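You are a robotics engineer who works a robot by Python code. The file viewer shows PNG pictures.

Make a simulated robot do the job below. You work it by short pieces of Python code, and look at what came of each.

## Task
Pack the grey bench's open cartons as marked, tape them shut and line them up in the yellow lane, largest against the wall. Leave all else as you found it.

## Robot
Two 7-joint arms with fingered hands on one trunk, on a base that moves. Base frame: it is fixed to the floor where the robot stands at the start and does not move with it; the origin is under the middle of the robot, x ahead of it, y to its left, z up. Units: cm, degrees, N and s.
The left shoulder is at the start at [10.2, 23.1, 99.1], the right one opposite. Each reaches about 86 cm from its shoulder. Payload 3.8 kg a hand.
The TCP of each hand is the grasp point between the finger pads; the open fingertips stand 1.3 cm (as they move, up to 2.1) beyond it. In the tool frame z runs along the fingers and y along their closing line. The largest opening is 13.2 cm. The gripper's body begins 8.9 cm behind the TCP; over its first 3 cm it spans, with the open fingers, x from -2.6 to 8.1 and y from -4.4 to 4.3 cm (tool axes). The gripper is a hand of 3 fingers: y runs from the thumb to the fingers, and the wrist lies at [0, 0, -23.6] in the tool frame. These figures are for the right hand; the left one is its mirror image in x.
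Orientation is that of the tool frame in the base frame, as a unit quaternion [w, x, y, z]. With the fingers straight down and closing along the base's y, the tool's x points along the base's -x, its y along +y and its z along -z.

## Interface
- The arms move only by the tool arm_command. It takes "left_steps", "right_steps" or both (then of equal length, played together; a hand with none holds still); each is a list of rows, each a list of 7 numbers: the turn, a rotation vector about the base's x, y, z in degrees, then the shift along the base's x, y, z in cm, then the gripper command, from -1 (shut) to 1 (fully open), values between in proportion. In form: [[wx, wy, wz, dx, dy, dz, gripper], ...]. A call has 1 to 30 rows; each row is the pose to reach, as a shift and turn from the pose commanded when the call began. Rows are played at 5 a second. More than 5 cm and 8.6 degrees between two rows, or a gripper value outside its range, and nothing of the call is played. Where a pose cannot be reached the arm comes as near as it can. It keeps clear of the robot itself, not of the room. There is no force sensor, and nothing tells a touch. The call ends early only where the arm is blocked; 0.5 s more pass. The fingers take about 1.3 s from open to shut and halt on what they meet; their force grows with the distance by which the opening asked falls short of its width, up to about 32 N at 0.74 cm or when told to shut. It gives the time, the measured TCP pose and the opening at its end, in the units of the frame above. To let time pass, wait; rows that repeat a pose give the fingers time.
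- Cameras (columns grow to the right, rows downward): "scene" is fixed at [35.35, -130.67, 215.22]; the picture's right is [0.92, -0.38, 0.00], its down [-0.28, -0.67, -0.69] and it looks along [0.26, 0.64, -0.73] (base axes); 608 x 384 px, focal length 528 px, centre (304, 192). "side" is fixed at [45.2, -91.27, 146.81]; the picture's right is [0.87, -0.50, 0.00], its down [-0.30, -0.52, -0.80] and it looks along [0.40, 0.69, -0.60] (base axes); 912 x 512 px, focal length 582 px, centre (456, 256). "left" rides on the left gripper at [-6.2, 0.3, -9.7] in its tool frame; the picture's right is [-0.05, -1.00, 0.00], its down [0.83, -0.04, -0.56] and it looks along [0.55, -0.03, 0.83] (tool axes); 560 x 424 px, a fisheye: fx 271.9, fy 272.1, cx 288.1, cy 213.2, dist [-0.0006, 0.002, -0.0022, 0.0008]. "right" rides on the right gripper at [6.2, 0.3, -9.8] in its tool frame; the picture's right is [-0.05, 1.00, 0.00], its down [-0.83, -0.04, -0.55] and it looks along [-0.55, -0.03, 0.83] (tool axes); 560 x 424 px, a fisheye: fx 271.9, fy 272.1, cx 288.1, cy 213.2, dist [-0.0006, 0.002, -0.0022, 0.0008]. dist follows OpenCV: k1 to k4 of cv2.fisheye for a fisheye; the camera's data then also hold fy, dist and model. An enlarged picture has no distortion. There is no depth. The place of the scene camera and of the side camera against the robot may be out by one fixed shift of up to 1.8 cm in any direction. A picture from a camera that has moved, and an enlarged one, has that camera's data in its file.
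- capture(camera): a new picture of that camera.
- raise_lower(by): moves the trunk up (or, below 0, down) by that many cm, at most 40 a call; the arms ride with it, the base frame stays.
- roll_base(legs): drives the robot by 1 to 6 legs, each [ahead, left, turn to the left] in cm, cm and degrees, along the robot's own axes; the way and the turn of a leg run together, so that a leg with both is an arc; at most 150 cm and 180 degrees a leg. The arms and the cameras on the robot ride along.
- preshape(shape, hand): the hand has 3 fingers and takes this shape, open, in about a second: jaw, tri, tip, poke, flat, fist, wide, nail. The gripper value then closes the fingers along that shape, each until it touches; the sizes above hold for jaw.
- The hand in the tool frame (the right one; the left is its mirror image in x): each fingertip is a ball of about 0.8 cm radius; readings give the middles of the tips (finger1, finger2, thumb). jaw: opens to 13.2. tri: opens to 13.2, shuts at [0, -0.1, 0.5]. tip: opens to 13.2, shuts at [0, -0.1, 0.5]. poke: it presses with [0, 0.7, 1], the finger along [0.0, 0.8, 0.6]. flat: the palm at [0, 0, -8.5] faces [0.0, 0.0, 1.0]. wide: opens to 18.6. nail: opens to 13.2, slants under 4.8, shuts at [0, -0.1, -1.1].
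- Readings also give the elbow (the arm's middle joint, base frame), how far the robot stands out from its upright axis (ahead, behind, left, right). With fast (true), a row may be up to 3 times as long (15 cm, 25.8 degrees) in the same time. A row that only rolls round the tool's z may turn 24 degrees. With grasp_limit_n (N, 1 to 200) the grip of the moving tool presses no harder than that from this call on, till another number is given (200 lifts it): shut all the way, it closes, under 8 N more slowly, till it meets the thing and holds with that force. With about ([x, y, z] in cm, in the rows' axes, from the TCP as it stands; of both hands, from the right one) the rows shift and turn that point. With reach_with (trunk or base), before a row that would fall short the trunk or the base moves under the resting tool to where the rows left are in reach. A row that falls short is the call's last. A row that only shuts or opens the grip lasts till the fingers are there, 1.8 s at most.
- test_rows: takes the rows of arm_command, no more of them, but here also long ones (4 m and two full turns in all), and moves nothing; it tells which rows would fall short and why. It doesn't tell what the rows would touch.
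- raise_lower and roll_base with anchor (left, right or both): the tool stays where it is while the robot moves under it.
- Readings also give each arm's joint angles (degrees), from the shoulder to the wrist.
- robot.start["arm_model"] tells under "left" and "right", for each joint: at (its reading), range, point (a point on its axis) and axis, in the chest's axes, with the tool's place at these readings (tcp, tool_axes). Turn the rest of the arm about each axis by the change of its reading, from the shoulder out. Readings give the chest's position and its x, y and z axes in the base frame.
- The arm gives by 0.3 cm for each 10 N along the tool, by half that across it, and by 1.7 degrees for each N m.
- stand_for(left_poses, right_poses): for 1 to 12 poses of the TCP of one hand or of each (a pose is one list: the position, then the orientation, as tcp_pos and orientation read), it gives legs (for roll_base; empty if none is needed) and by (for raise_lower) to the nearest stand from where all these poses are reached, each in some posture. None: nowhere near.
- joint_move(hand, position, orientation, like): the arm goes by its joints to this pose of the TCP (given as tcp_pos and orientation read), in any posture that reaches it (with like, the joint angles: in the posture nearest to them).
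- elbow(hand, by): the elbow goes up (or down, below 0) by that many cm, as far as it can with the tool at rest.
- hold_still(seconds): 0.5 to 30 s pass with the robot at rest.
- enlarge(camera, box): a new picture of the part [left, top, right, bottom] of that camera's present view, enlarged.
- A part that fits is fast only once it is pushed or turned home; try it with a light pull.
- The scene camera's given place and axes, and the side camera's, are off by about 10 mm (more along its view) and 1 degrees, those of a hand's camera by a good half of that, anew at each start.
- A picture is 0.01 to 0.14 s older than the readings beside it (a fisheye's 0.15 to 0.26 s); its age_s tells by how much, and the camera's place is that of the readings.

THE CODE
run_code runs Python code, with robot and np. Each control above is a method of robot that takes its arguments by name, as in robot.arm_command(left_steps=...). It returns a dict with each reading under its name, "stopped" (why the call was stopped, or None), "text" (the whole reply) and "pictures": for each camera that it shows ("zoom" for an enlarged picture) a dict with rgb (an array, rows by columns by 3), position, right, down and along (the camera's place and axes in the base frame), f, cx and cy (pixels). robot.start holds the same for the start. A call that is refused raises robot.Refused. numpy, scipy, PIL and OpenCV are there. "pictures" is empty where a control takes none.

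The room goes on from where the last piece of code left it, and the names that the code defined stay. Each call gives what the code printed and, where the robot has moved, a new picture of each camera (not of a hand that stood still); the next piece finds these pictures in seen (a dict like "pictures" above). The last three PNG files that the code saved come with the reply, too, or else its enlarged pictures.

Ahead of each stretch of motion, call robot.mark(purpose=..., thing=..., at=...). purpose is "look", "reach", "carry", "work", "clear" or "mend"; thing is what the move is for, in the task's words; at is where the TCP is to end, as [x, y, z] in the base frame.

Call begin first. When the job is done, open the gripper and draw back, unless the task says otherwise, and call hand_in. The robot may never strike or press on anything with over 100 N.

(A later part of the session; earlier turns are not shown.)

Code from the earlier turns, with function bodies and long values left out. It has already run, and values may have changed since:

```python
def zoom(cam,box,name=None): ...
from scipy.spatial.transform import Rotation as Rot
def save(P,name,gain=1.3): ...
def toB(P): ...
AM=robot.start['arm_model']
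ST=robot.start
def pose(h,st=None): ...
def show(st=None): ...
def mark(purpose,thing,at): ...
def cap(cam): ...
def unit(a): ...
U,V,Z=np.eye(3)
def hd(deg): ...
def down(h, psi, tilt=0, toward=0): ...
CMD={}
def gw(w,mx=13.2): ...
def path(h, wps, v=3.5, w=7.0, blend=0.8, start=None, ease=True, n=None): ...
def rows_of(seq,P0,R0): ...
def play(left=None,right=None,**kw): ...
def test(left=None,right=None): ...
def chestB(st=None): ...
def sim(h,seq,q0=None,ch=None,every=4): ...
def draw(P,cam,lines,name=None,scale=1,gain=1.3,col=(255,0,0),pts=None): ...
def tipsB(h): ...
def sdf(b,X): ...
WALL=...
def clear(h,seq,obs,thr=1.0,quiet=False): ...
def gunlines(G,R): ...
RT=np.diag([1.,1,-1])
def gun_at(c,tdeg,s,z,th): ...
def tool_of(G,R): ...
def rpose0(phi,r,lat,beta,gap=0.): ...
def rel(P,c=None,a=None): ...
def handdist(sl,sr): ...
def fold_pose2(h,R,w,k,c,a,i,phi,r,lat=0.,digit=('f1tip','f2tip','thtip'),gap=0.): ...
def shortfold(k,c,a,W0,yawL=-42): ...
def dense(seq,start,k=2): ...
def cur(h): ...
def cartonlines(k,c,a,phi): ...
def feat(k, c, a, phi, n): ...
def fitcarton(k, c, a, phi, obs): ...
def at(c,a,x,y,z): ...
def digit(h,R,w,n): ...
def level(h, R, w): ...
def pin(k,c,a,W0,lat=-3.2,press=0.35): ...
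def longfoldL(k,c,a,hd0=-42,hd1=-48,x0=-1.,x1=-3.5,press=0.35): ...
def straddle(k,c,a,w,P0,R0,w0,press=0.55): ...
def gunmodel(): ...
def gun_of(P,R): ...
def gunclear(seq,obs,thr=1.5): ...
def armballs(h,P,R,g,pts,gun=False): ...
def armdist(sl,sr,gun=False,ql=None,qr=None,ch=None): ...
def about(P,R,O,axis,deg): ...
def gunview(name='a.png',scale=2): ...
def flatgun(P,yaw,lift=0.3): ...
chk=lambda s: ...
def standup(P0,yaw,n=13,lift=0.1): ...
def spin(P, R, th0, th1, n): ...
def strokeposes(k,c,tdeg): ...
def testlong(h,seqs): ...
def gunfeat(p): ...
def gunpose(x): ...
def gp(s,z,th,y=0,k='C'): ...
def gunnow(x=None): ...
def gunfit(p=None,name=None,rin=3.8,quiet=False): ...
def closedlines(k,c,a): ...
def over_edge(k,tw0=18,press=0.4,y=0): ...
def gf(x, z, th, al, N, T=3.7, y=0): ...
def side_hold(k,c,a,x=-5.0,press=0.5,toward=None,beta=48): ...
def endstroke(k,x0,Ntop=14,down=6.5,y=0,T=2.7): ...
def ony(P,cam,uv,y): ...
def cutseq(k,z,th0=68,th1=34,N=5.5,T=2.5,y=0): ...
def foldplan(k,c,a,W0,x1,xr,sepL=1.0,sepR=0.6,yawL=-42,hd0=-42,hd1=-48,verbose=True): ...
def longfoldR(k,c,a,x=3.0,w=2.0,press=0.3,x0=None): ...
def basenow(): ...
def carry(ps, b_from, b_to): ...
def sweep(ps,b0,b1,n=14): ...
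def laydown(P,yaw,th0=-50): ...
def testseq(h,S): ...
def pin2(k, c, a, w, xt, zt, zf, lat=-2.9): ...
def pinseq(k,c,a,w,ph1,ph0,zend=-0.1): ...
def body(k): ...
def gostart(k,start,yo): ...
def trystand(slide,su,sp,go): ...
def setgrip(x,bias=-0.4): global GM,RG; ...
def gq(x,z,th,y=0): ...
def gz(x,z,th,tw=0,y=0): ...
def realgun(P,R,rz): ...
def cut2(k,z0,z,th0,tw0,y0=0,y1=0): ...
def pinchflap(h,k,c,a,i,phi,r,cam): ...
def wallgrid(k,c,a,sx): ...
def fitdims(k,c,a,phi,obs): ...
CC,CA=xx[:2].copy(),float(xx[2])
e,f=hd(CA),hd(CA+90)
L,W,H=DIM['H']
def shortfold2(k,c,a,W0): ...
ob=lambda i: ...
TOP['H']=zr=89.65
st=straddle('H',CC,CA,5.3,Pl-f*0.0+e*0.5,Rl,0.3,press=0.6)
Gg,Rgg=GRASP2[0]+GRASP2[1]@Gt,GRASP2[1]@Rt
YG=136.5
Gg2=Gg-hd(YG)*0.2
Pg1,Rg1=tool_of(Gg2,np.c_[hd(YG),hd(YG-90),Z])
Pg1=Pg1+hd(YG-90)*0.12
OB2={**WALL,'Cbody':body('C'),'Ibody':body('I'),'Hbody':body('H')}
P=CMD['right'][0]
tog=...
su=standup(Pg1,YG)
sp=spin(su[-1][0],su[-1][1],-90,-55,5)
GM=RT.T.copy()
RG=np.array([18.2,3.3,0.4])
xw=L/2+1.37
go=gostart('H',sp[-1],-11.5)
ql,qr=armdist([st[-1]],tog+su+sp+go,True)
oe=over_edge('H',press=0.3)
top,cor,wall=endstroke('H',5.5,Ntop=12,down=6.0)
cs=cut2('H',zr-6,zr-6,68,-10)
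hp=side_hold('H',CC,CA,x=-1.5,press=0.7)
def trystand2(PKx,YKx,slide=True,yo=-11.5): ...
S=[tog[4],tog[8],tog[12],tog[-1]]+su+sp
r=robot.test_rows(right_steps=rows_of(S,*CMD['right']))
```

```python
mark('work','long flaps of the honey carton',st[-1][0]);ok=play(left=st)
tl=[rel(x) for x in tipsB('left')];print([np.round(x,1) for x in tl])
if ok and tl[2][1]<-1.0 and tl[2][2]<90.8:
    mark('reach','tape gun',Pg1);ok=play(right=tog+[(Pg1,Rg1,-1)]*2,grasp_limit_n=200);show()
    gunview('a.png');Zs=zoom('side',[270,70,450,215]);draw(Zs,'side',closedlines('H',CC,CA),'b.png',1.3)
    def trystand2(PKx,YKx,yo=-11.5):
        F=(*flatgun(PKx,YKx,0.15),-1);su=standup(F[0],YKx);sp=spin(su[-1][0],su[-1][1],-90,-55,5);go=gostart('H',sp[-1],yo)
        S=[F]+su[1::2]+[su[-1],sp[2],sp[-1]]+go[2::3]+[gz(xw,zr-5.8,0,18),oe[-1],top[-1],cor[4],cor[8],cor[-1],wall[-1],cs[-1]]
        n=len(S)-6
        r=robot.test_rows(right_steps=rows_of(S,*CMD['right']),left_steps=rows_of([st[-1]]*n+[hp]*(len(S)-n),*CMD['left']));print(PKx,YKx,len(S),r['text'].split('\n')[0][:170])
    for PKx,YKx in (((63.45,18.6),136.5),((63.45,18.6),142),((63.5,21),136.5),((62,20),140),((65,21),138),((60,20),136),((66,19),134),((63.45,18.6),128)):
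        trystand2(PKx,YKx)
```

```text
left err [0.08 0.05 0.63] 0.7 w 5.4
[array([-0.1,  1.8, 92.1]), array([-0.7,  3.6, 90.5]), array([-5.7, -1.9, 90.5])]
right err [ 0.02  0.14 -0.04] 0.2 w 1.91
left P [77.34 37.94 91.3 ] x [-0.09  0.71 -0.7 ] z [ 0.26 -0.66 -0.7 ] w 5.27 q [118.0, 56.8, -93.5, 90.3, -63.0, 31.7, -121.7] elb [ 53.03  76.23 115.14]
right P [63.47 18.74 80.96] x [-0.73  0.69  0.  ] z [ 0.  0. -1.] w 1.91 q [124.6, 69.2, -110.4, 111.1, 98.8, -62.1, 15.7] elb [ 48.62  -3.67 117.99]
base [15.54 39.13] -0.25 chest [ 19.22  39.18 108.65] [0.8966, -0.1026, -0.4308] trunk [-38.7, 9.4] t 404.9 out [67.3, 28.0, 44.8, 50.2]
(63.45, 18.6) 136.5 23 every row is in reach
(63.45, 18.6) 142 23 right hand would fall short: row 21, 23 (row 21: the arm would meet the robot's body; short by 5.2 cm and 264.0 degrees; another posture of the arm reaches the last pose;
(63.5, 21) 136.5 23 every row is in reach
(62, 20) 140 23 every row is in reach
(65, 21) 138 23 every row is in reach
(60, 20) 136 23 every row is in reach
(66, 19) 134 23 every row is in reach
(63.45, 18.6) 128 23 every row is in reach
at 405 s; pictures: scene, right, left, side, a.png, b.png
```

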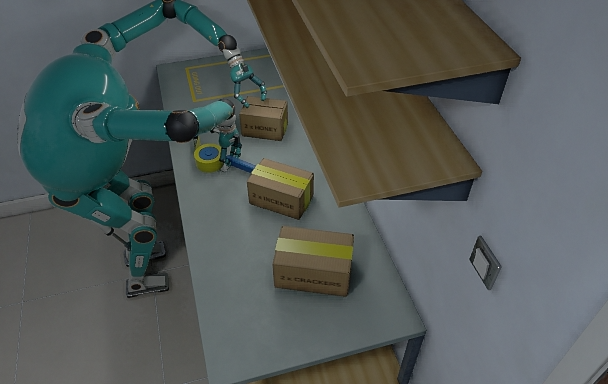

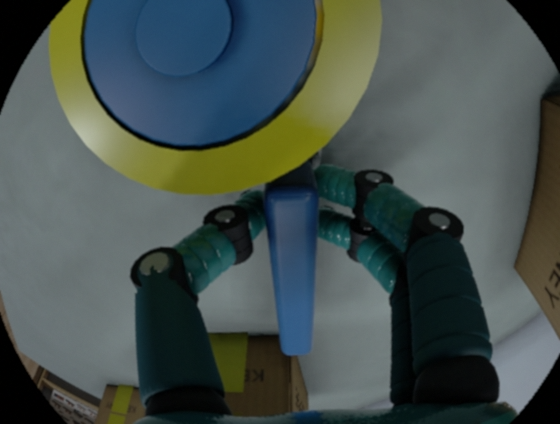

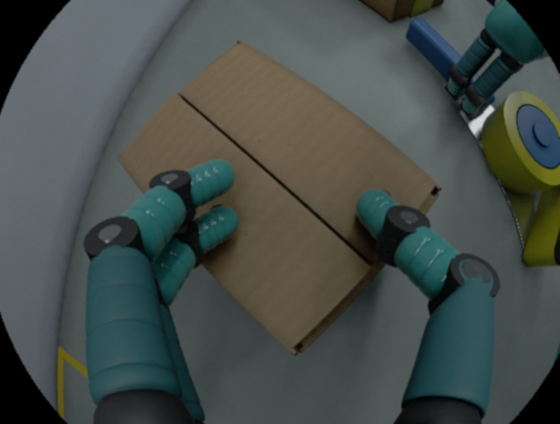

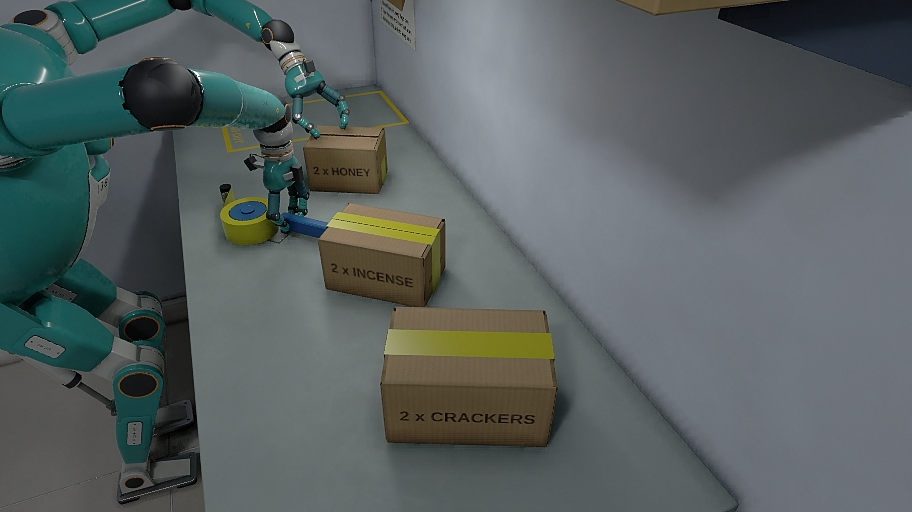

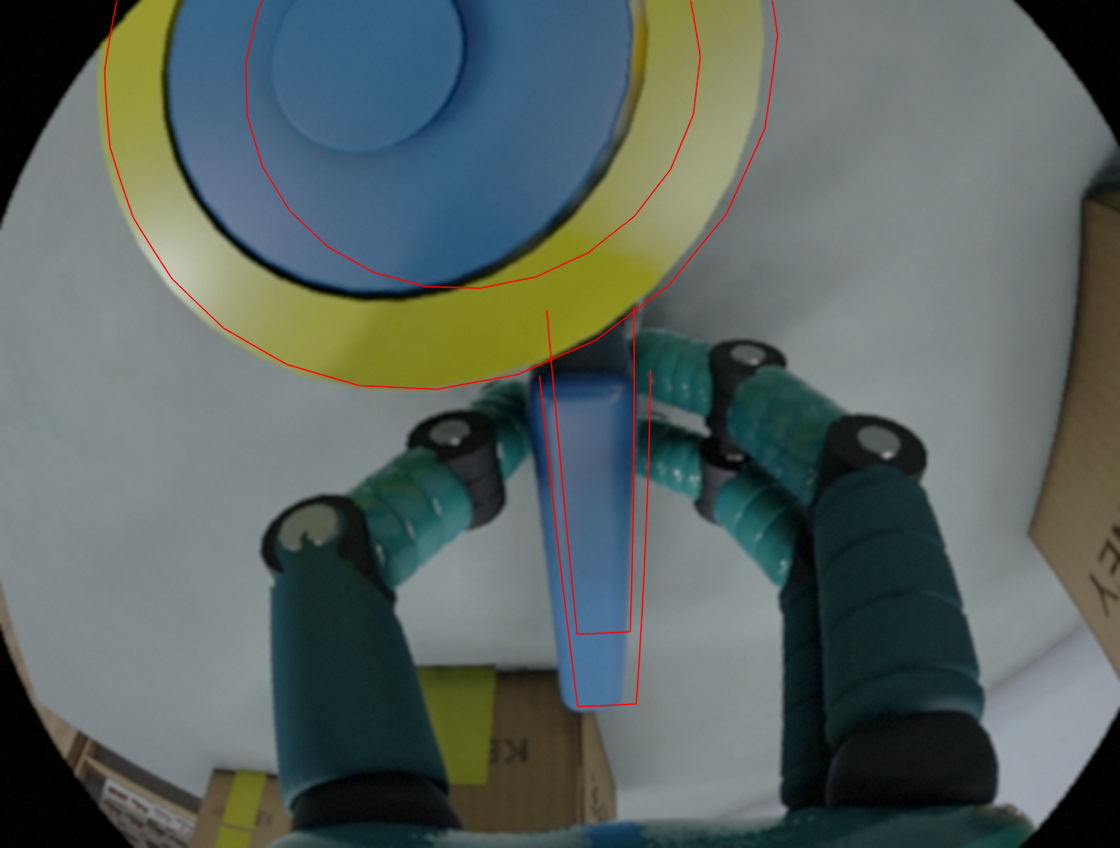

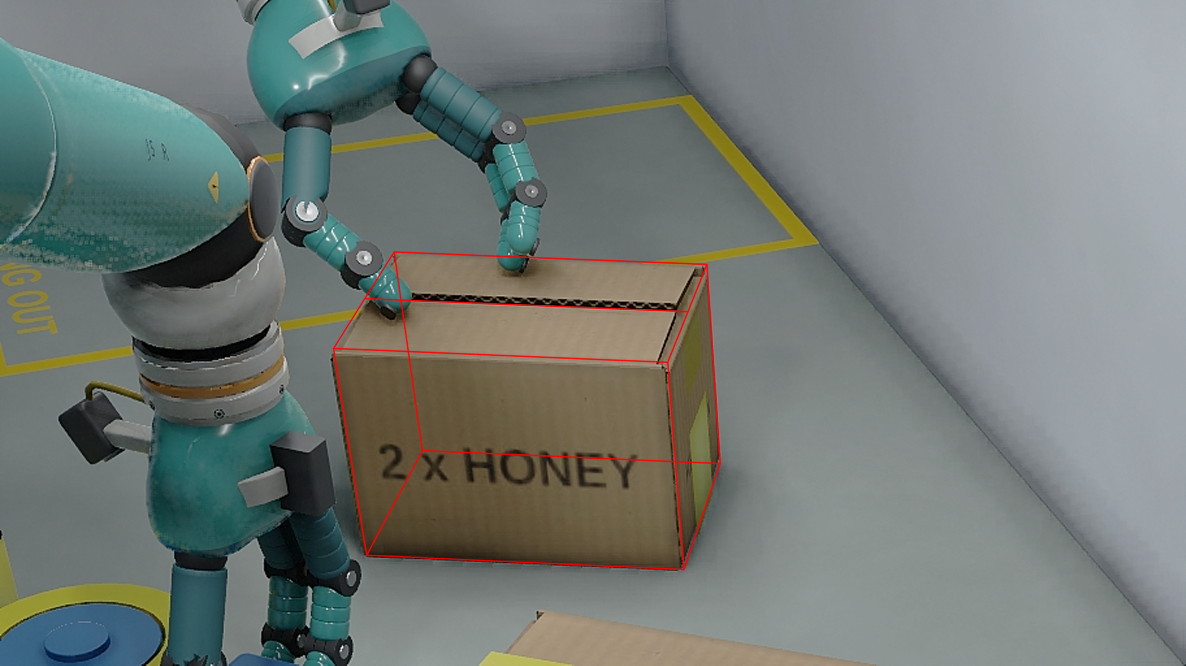

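```python
su=standup(Pg1,YG);sp=spin(su[-1][0],su[-1][1],-90,-55,5);go=gostart('H',sp[-1],-11.5)
S=su+sp+go
gunclear(S,OB2,2.0);armdist([cur('left')],S,True)
Pl,Rl,gl=cur('left');tb=tipsB('left');ax=unit(np.cross(Z,tb[1]-tb[2]))
Pn,Rn=about(Pl,Rl,tb[2],ax,2.0);print((Pn+digit('left',Rn,5.3,'f2tip'))-(Pl+digit('left',Rl,5.3,'f2tip')))
sl=dense([(Pn,Rn,gl)],cur('left'),4)
mark('carry','tape gun',S[-1][0]);ok=play(right=S,left=sl);show()
xg=gunfit(name='a.png');G,Rg_=gunnow();print(rel(G),[np.round(rel(x),1) for x in tipsB('left')])
zs=zoom('side',[335,105,445,200]);draw(zs,'side',gunlines(G,Rg_)+closedlines('H',CC,CA),'b.png',1.4)
Lp=cap('left');draw(Lp,'left',gunlines(G,Rg_),'c.png',2);
```

```text
gun {'bench': (-0.01, 0, 26), 'Hbody': (1.84, 29, 0)}
arms (8.23, 25, 'thtip', 'gun')
[-0.03 -0.01 -0.25]
left err [0.13 0.01 0.78] 0.7 w 5.32
right err [-0.08  0.16  0.11] 0.2 w 1.9
left P [77.34 37.92 91.27] x [-0.11  0.7  -0.71] z [ 0.24 -0.67 -0.7 ] w 5.32 q [116.7, 56.3, -92.6, 89.0, -60.9, 32.7, -123.2] elb [ 52.9   76.45 114.59]
right P [ 92.62  29.17 102.66] x [ 0.03 -0.02 -1.  ] z [ 0.45  0.89 -0.  ] w 1.9 q [91.6, 47.9, -50.1, 47.9, -19.6, 46.7, 0.4] elb [ 52.68   2.32 102.97]
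base [15.54 39.13] -0.25 chest [ 19.29  39.08 108.7 ] [0.8981, -0.1027, -0.4277] trunk [-38.7, 9.4] t 414.0 out [81.2, 28.0, 44.7, 43.7]
in grip [ 1.48 -1.34 -1.54  0.11 -0.14  0.32  3.77] roller in tool [18.59  2.76  0.84] rms 0.33
[12.09  0.52 83.99] [array([ 0. ,  1.8, 92. ]), array([-1.1,  3.3, 90.3]), array([-5.8, -2. , 90.7])]
at 414 s; pictures: scene, right, side, a.png, b.png, c.png
```

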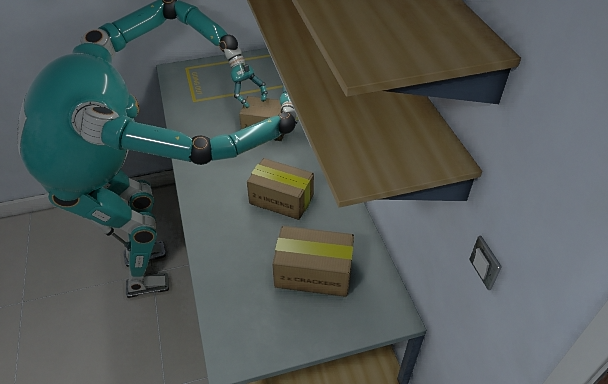

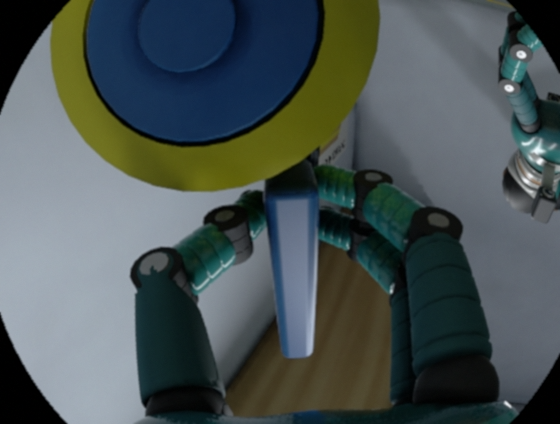

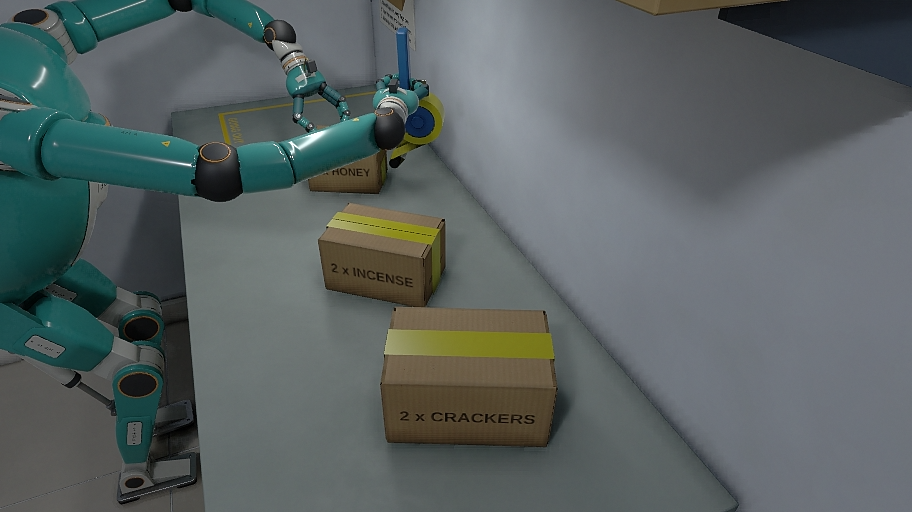

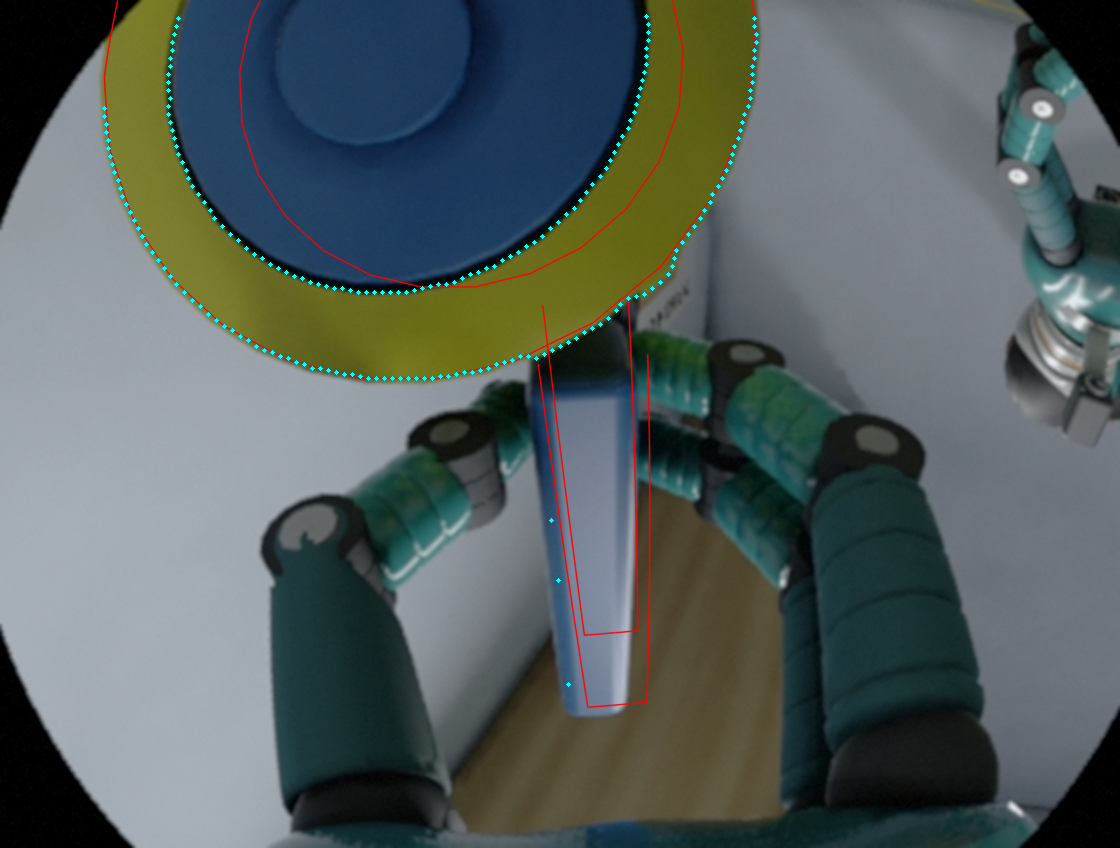

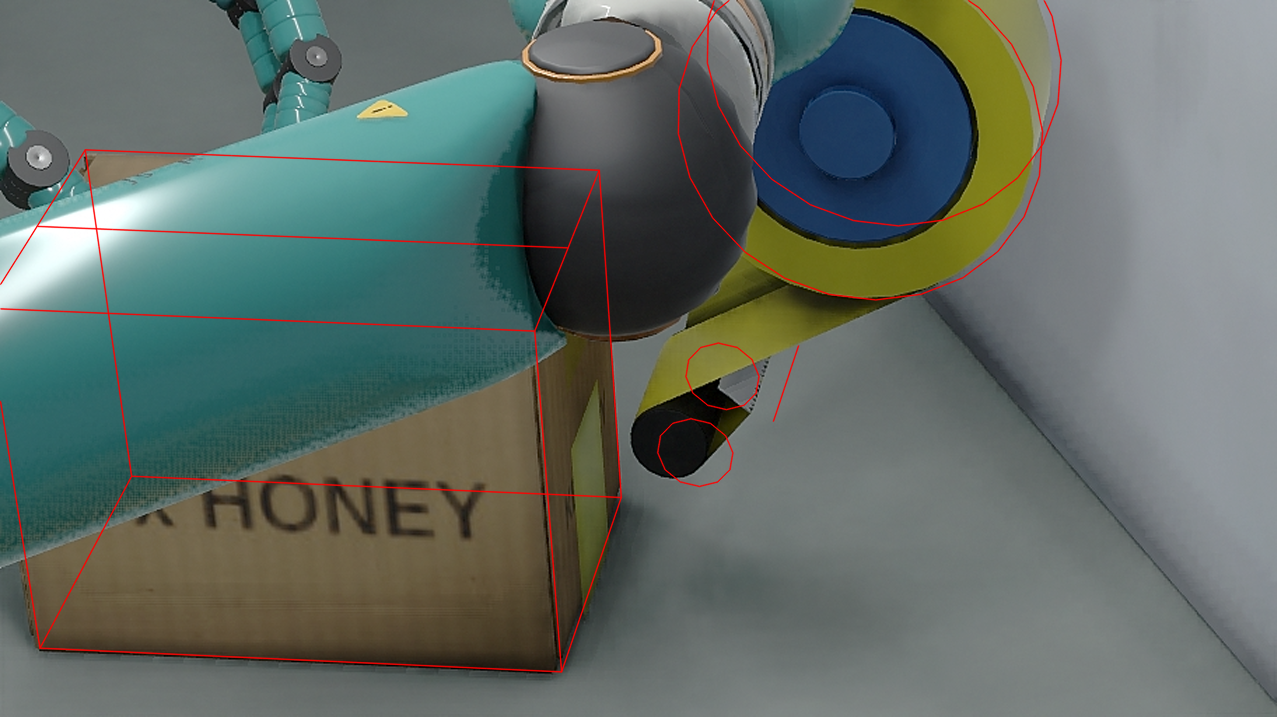

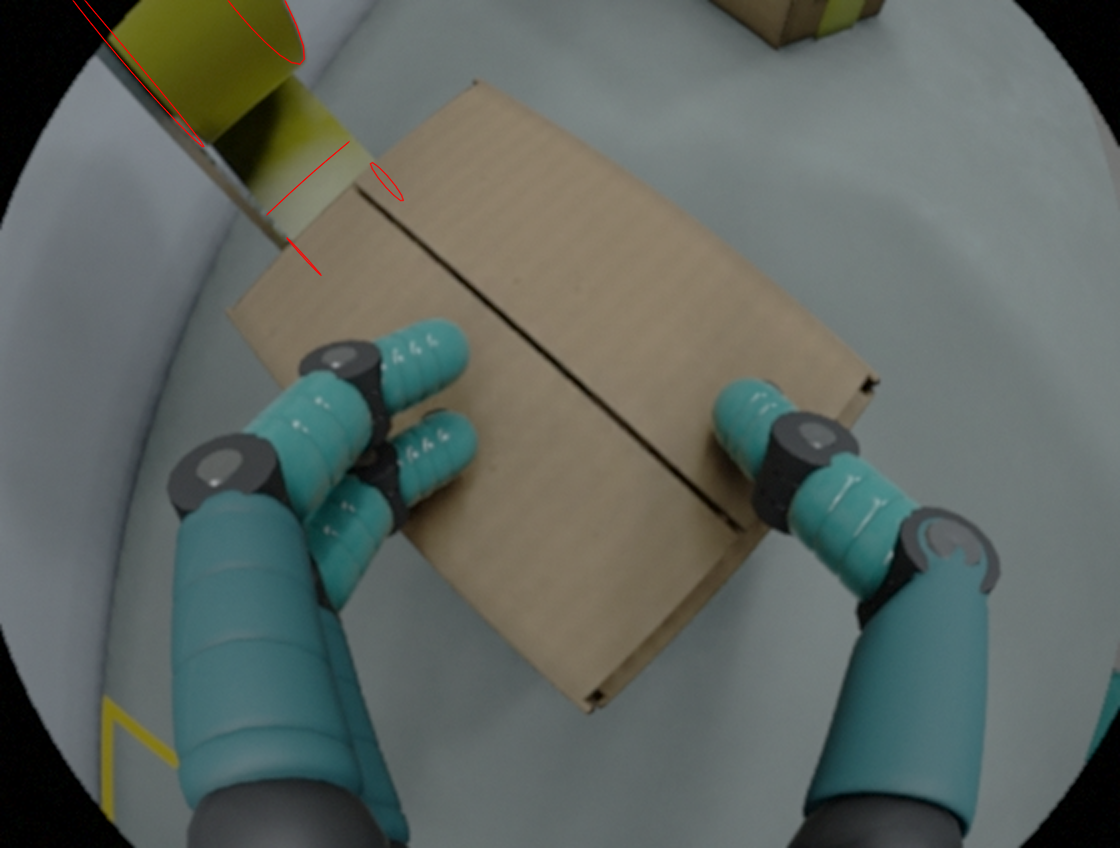

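```python
for y in (-2.1,-1.7,-1.4): print(ony(zs,'side',(669/1.4,440/1.4),y))
zl=zoom('left',[50,0,230,150]);save(zl,'a.png',1.4)
P,R=pose('right');print(rel(P))
z2=zoom('right',[200,150,400,380]);save(z2,'b.png',1.4)
```

```text
[11.29 -2.1  84.39]
[11.22 -1.7  84.18]
[11.16 -1.4  84.02]
[ 14.24  -0.29 102.66]
at 414 s; pictures: a.png, b.png
```

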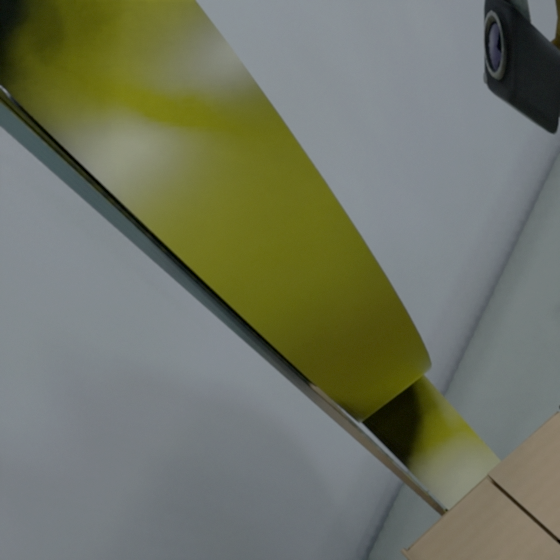

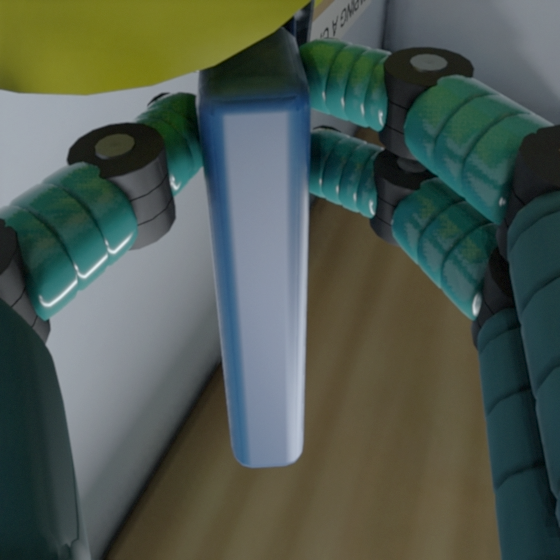

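```python
_gunfeat=gunfeat
def gunfeat(p):
    pts,mid,ye=_gunfeat(p)
    if MANUAL is not None: mid,ye=np.array(MANUAL[0],float),MANUAL[1]
    return pts,mid,ye
MANUAL=([(294.5,260),(295.7,290),(297.3,345)],357)
xg=gunfit(name='a.png');G,Rg_=gunnow();print(rel(G));MANUAL=None
def tapelines(G,R):
    return [G+np.array(l)@R.T for l in ([[-0.9,0.75,c],[-6.3,-9.3,c]] for c in (2.4,-2.4))]+[G+np.array([[-1.1,0.3,c],[-6.0,-3.1,c]])@R.T for c in (2.4,-2.4)]
draw(zs,'side',gunlines(G,Rg_)+closedlines('H',CC,CA),'b.png',1.4)
draw(zl,'left',gunlines(G,Rg_)+tapelines(G,Rg_)[2:]+closedlines('H',CC,CA),'c.png',2);
```

```text
in grip [ 1.37 -2.23 -1.49  0.11 -0.14  0.2   3.78] roller in tool [18.58  2.78  0.99] rms 0.3
[12.08  0.67 84.  ]
at 414 s; pictures: a.png, b.png, c.png
```

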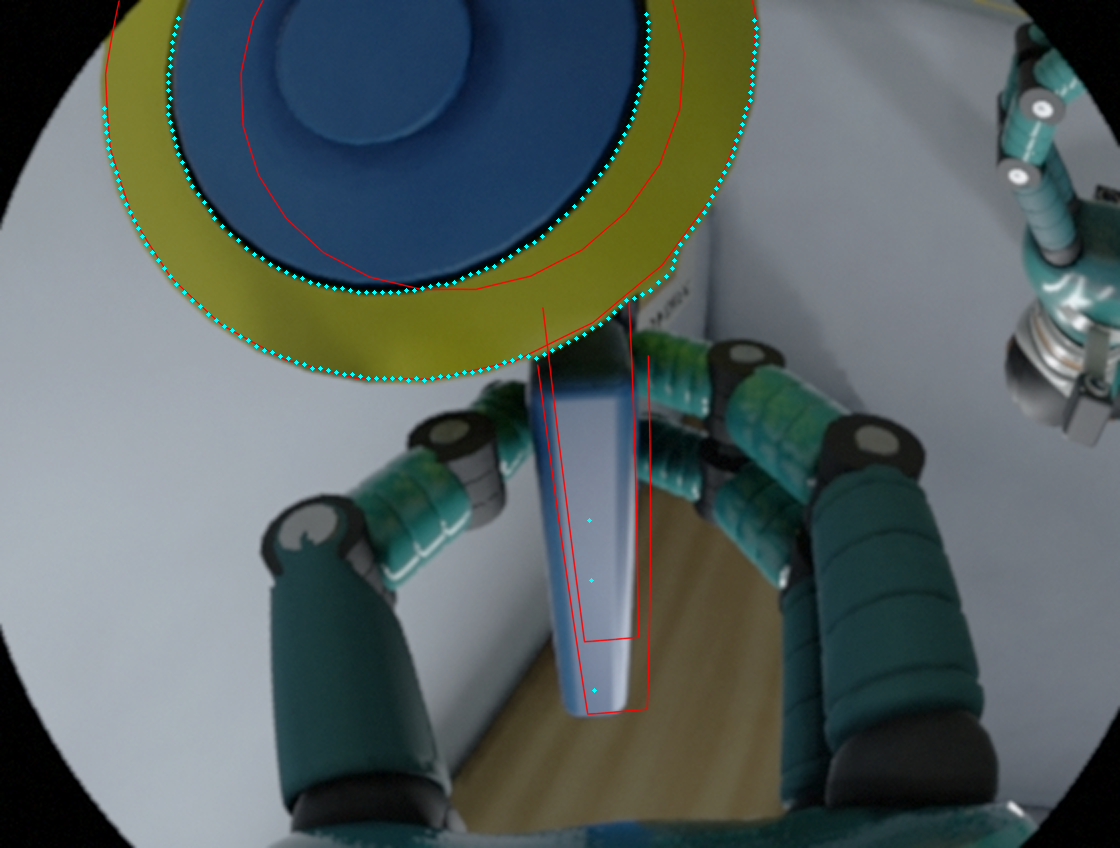

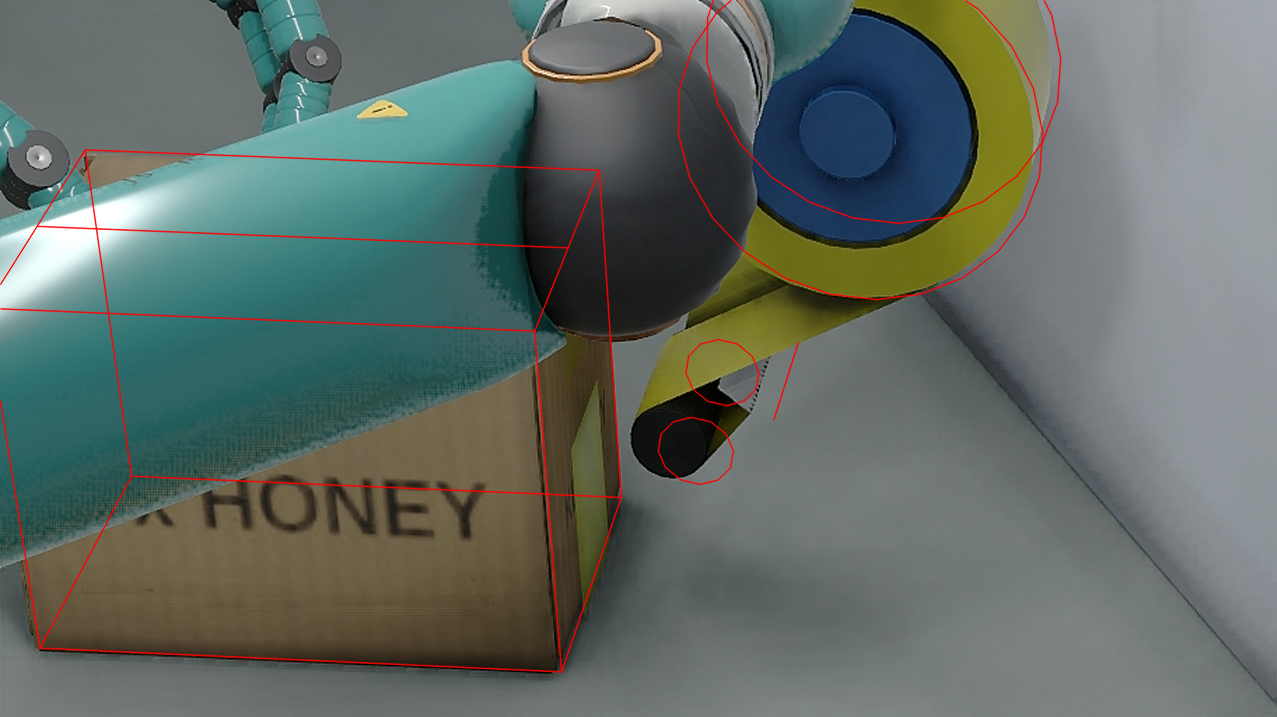

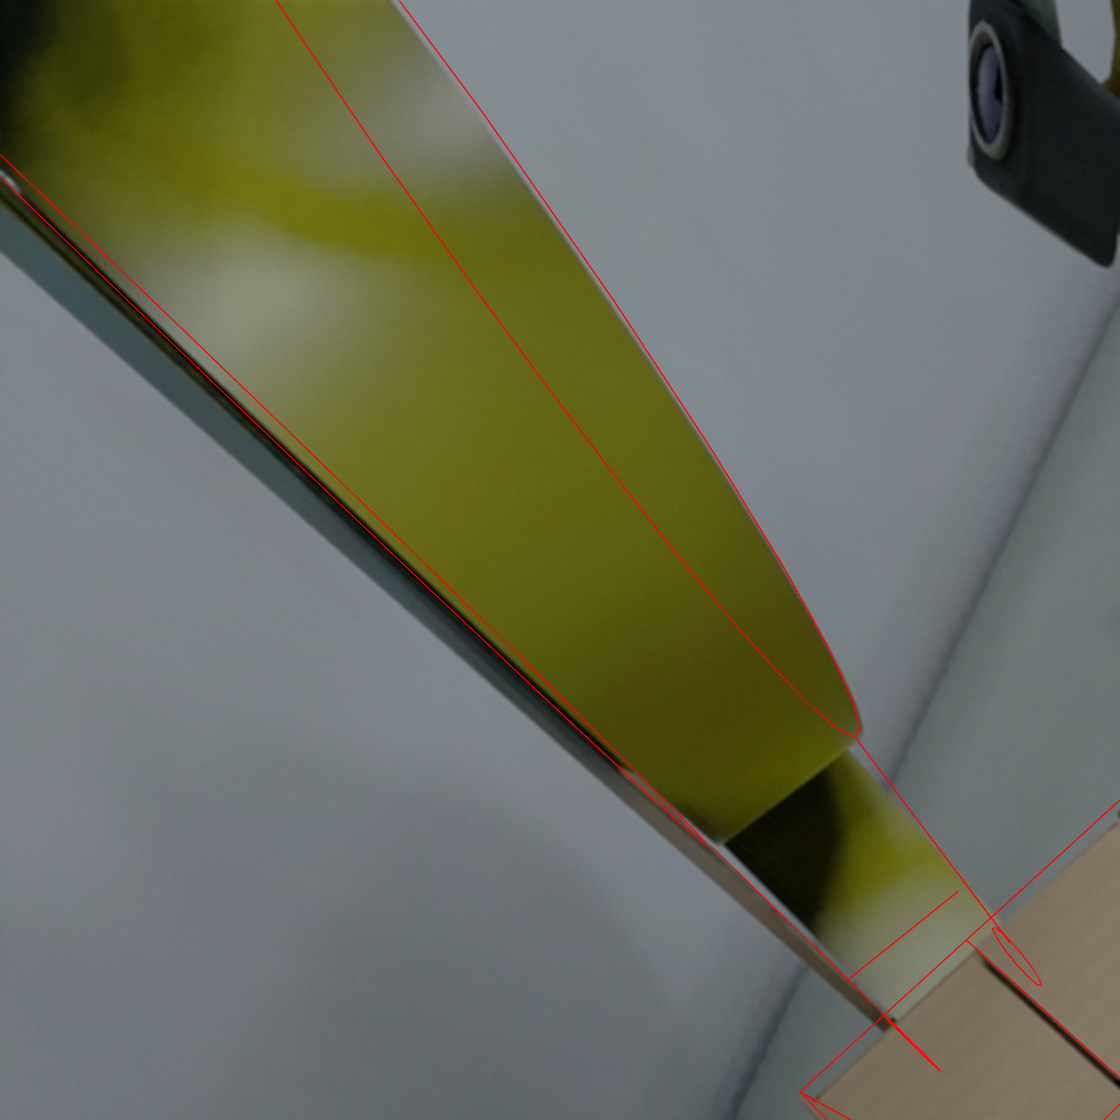

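```python
setgrip(xg,-0.2);RG=np.array([18.35,3.5,0.95])
xw=L/2+1.32;zr=89.65
s1=path('right',[gz(xw+0.7,zr-5.9,0),gz(xw,zr-5.9,0,2)],v=1.5,w=3,blend=0.4)
s2=path('right',[gz(xw,zr-5.9,0,18)],w=3.5,start=s1[-1])
s3=path('right',[gz(xw,zr-0.45,0,18)],v=1.1,start=s2[-1])
s4=[gz(xw,zr+0.15,0,17),gz(xw-0.15,zr+0.65,0,15.5),gz(xw-0.45,zr+1.05,0,14),gz(L/2+0.4,zr+1.3,0,12.5),gz(L/2-0.2,zr+1.35,0,11.5),gz(L/2-0.8,zr+1.25,0,10.5),gz(L/2-1.3,zr+1.0,0,10)]
s5=path('right',[gz(L/2-2.0,zr+0.87,0,9.5),gz(4.6,zr+0.85,0,9)],v=0.9,start=s4[-1],ease=True)
S=s1+s2+s2[-1:]+s3+s4+s5
armdist([cur('left')],S,True)
if testseq('right',S):
    mark('work','tape on the honey carton',S[-1][0]);ok=play(right=S)
    xg=gunfit(name='a.png');G,Rg_=gunnow();print(rel(G))
    P,R=pose('right');print('give',np.degrees(Rot.from_matrix(CMD['right'][1].T@R).as_rotvec()))
    zs=zoom('side',[320,100,430,200]);draw(zs,'side',closedlines('H',CC,CA),'b.png',1.4);Lp=cap('left');draw(Lp,'left',gunlines(G,Rg_),'c.png',2)
```

```text
roller in tool [18.3   3.26  1.  ]
arms (0.5, 30, 'f1tip', 'gun')
    every row is in reach
right err [-0.07 -0.01  0.09] 0.3 w 1.95
in grip [ 0.48 -2.63 -7.09  0.32 -0.14  0.41  3.76] roller in tool [18.98  0.96  1.28] rms 0.32
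[ 4.06  0.28 90.34]
give [ 0.16 -0.03  0.19]
at 421 s; pictures: scene, right, side, a.png, b.png, c.png
```

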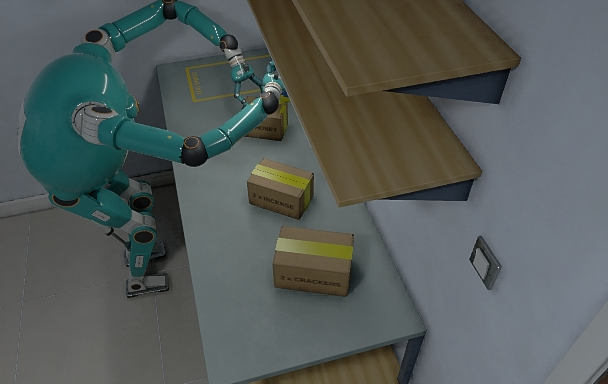

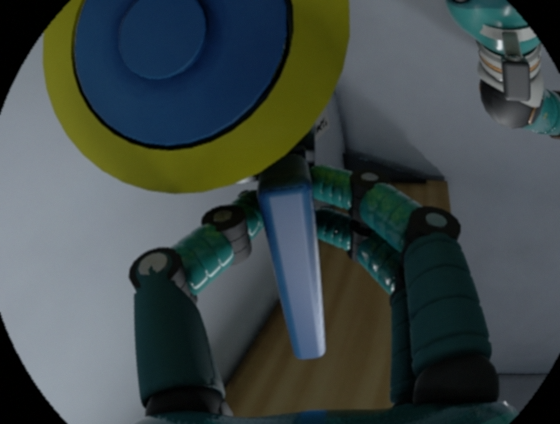

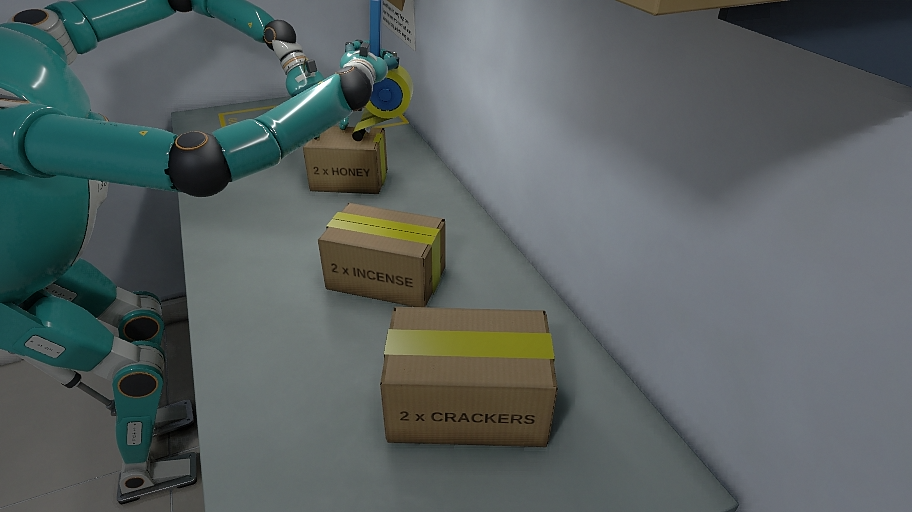

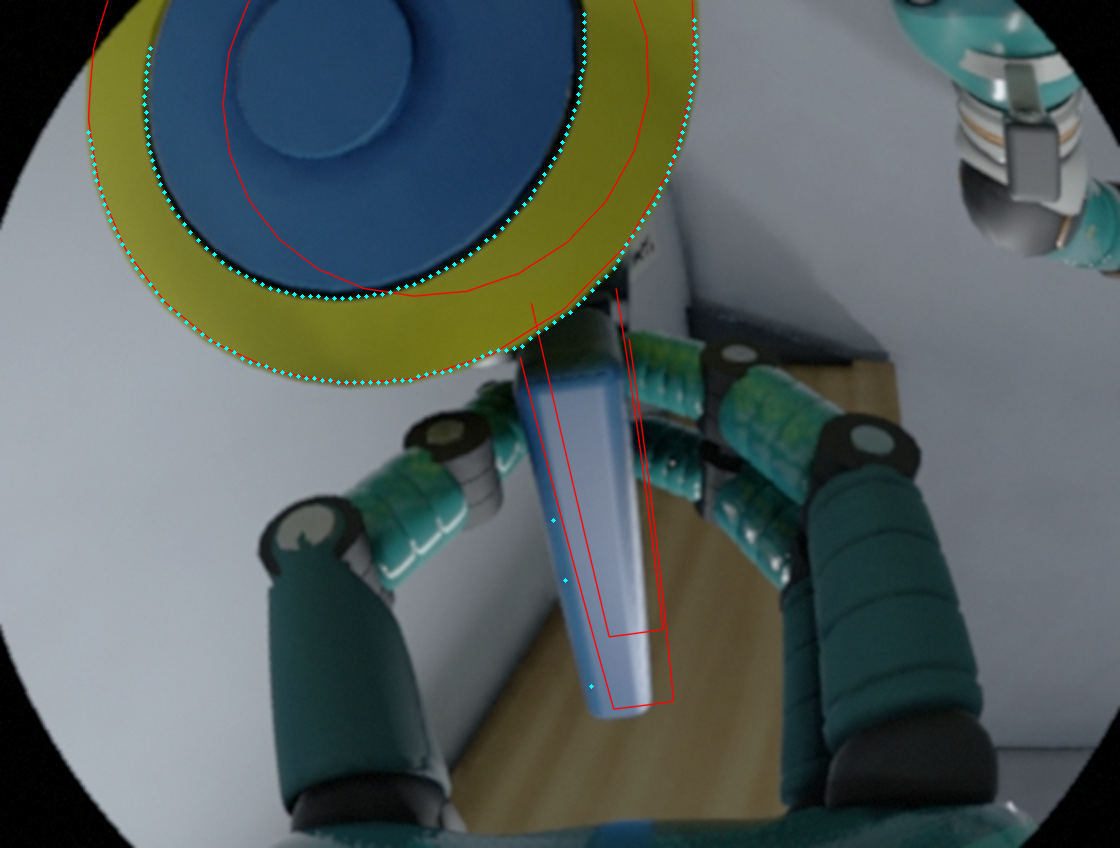

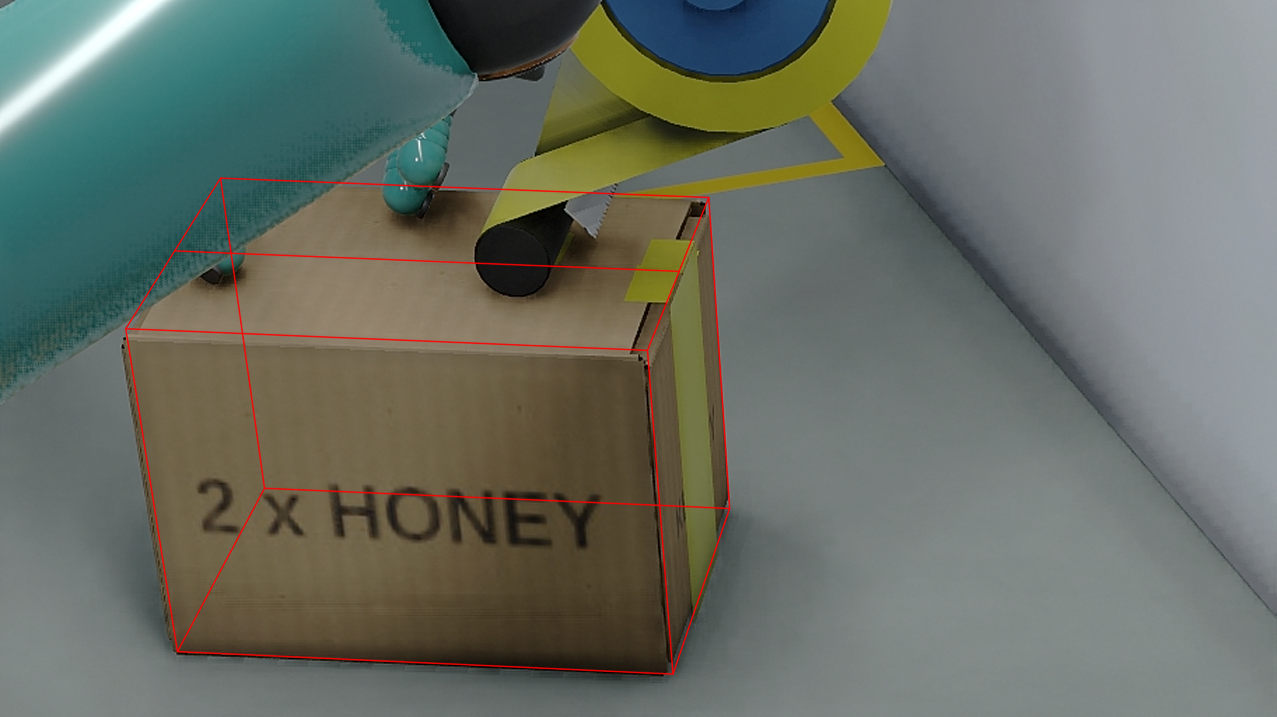

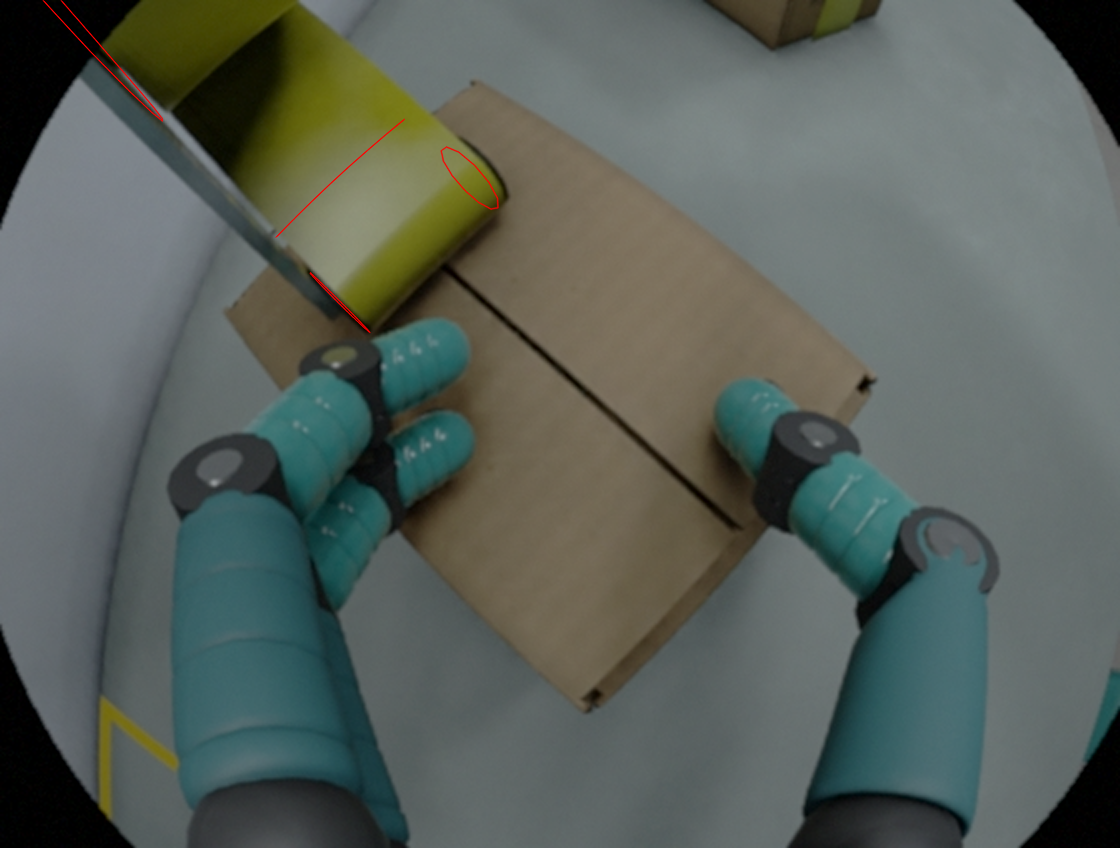

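```python
re=ony(zs,'side',(513/1.4,261/1.4),-2.35);print(re,ony(zs,'side',(626/1.4,299/1.4),-2.4))
P,R=pose('right');q=R.T@(at(CC,CA,re[0],0.1,re[2])-P);print('roller in tool',q,np.linalg.norm(q[:2]),np.linalg.norm(RG[:2]),np.degrees(np.arctan2(q[1],q[0])-np.arctan2(RG[1],RG[0])))
P0,R0,_=cur('right')
S=dense([(P0-Z*0.45,R0,-1)],cur('right'),2)
mark('work','tape on the honey carton',S[-1][0]);ok=play(right=S)
P,R=pose('right');print('give',np.degrees(Rot.from_matrix(CMD['right'][1].T@R).as_rotvec()))
zs=zoom('side',[320,100,430,200]);save(zs,'b.png',1.4)
```

```text
[ 3.42 -2.35 90.88] [ 6.92 -2.4  89.76]
roller in tool [18.56  1.67  1.09] 18.638689513579894 18.680805657144447 -5.6451360983021495
right err [-0.05 -0.02  0.27] 0.4 w 1.95
give [ 0.25 -0.29  0.15]
at 422 s; pictures: scene, side, b.png
```

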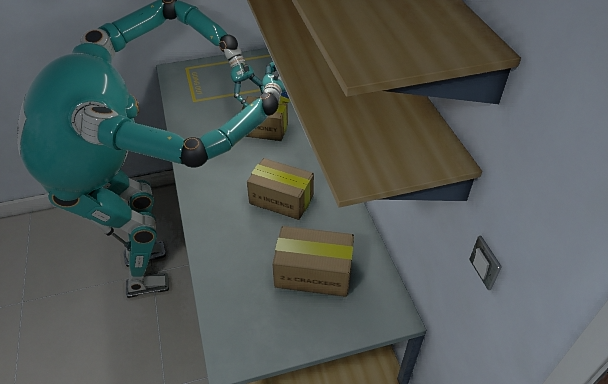

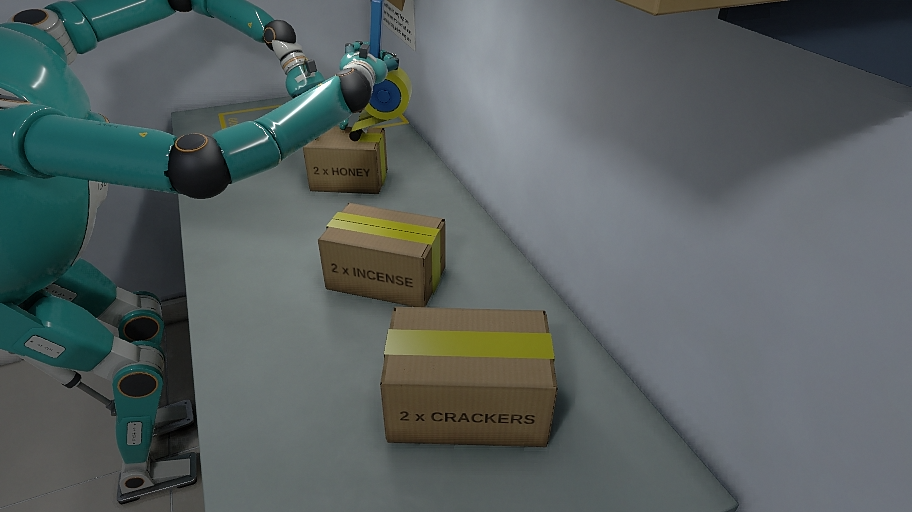

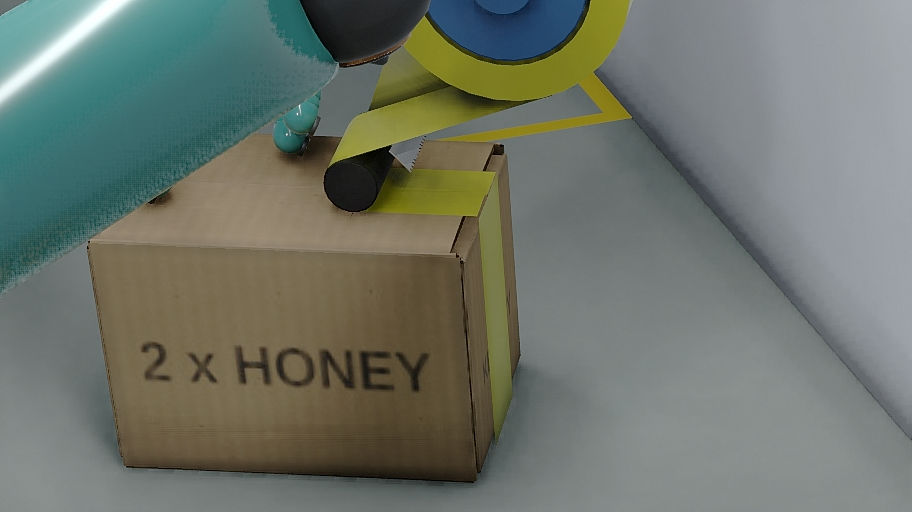

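```python
RG=np.array([18.35,3.5,1.1])
hp=side_hold('H',CC,CA,x=-2.5,press=0.6)
P0,R0,g0=cur('left')
sl=path('left',[(P0+Z*2.2,R0,g0),(hp[0]+Z*2.8-e*0.5,hp[1],hp[2]),(hp[0]+Z*1.8,hp[1],hp[2])],v=1.3,w=6,blend=0.5)
sl+=[sl[-1]]+path('left',[hp],v=0.9,start=sl[-1])
top=path('right',[gz(0.5,zr+0.85,4,4.5),gz(-(L/2-1.2),zr+0.85,6,4.5)],v=1.5,w=3)
print([np.round(rel(hp[0]+digit('left',hp[1],0.3,n)),1) for n in('f1tip','f2tip','thtip')],[np.round(rel(p[0]),1).tolist() for p in [cur('right')]+top])
now=[(*tool_of(*gun_at(CC,CA+180,-2.7,90.8,-5)),-1)]
ql,qr=armdist(sl,now,True);armdist([sl[-1]],top,True,ql,qr)
S=[cur('right')]*(len(sl)-1)+top
r=test(left=sl,right=S)
```

```text
[array([-1.8,  3.3, 91.6]), array([-2.5,  4.7, 89.9]), array([-3.9,  3.2, 90.7])] [[8.1, -0.2, 108.4], [7.6, -0.2, 108.5], [6.3, -0.2, 108.6], [4.9, -0.2, 108.8], [3.5, -0.3, 109.0], [2.1, -0.3, 109.1], [0.7, -0.3, 109.1], [-0.7, -0.3, 109.1], [-2.2, -0.3, 109.1], [-3.6, -0.3, 109.1], [-4.9, -0.3, 109.1], [-5.4, -0.3, 109.1]]
arms (1.03, 0, 'f1tip', 'gun')
arms (0.91, 6, 'thtip', 'gun')
every row is in reach
left fingertips at the last pose, as now bent (base frame): [[86.2, 30.1, 91.7], [86.5, 31.8, 89.9], [79.4, 32.0, 90.9]]
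right fingertips at the last pose, as now bent (base frame): [[78.0, 30.3, 108.0], [78.0, 30.4, 110.4], [80.7, 28.6, 109.3]]
at 422 s; pictures: scene, side
```

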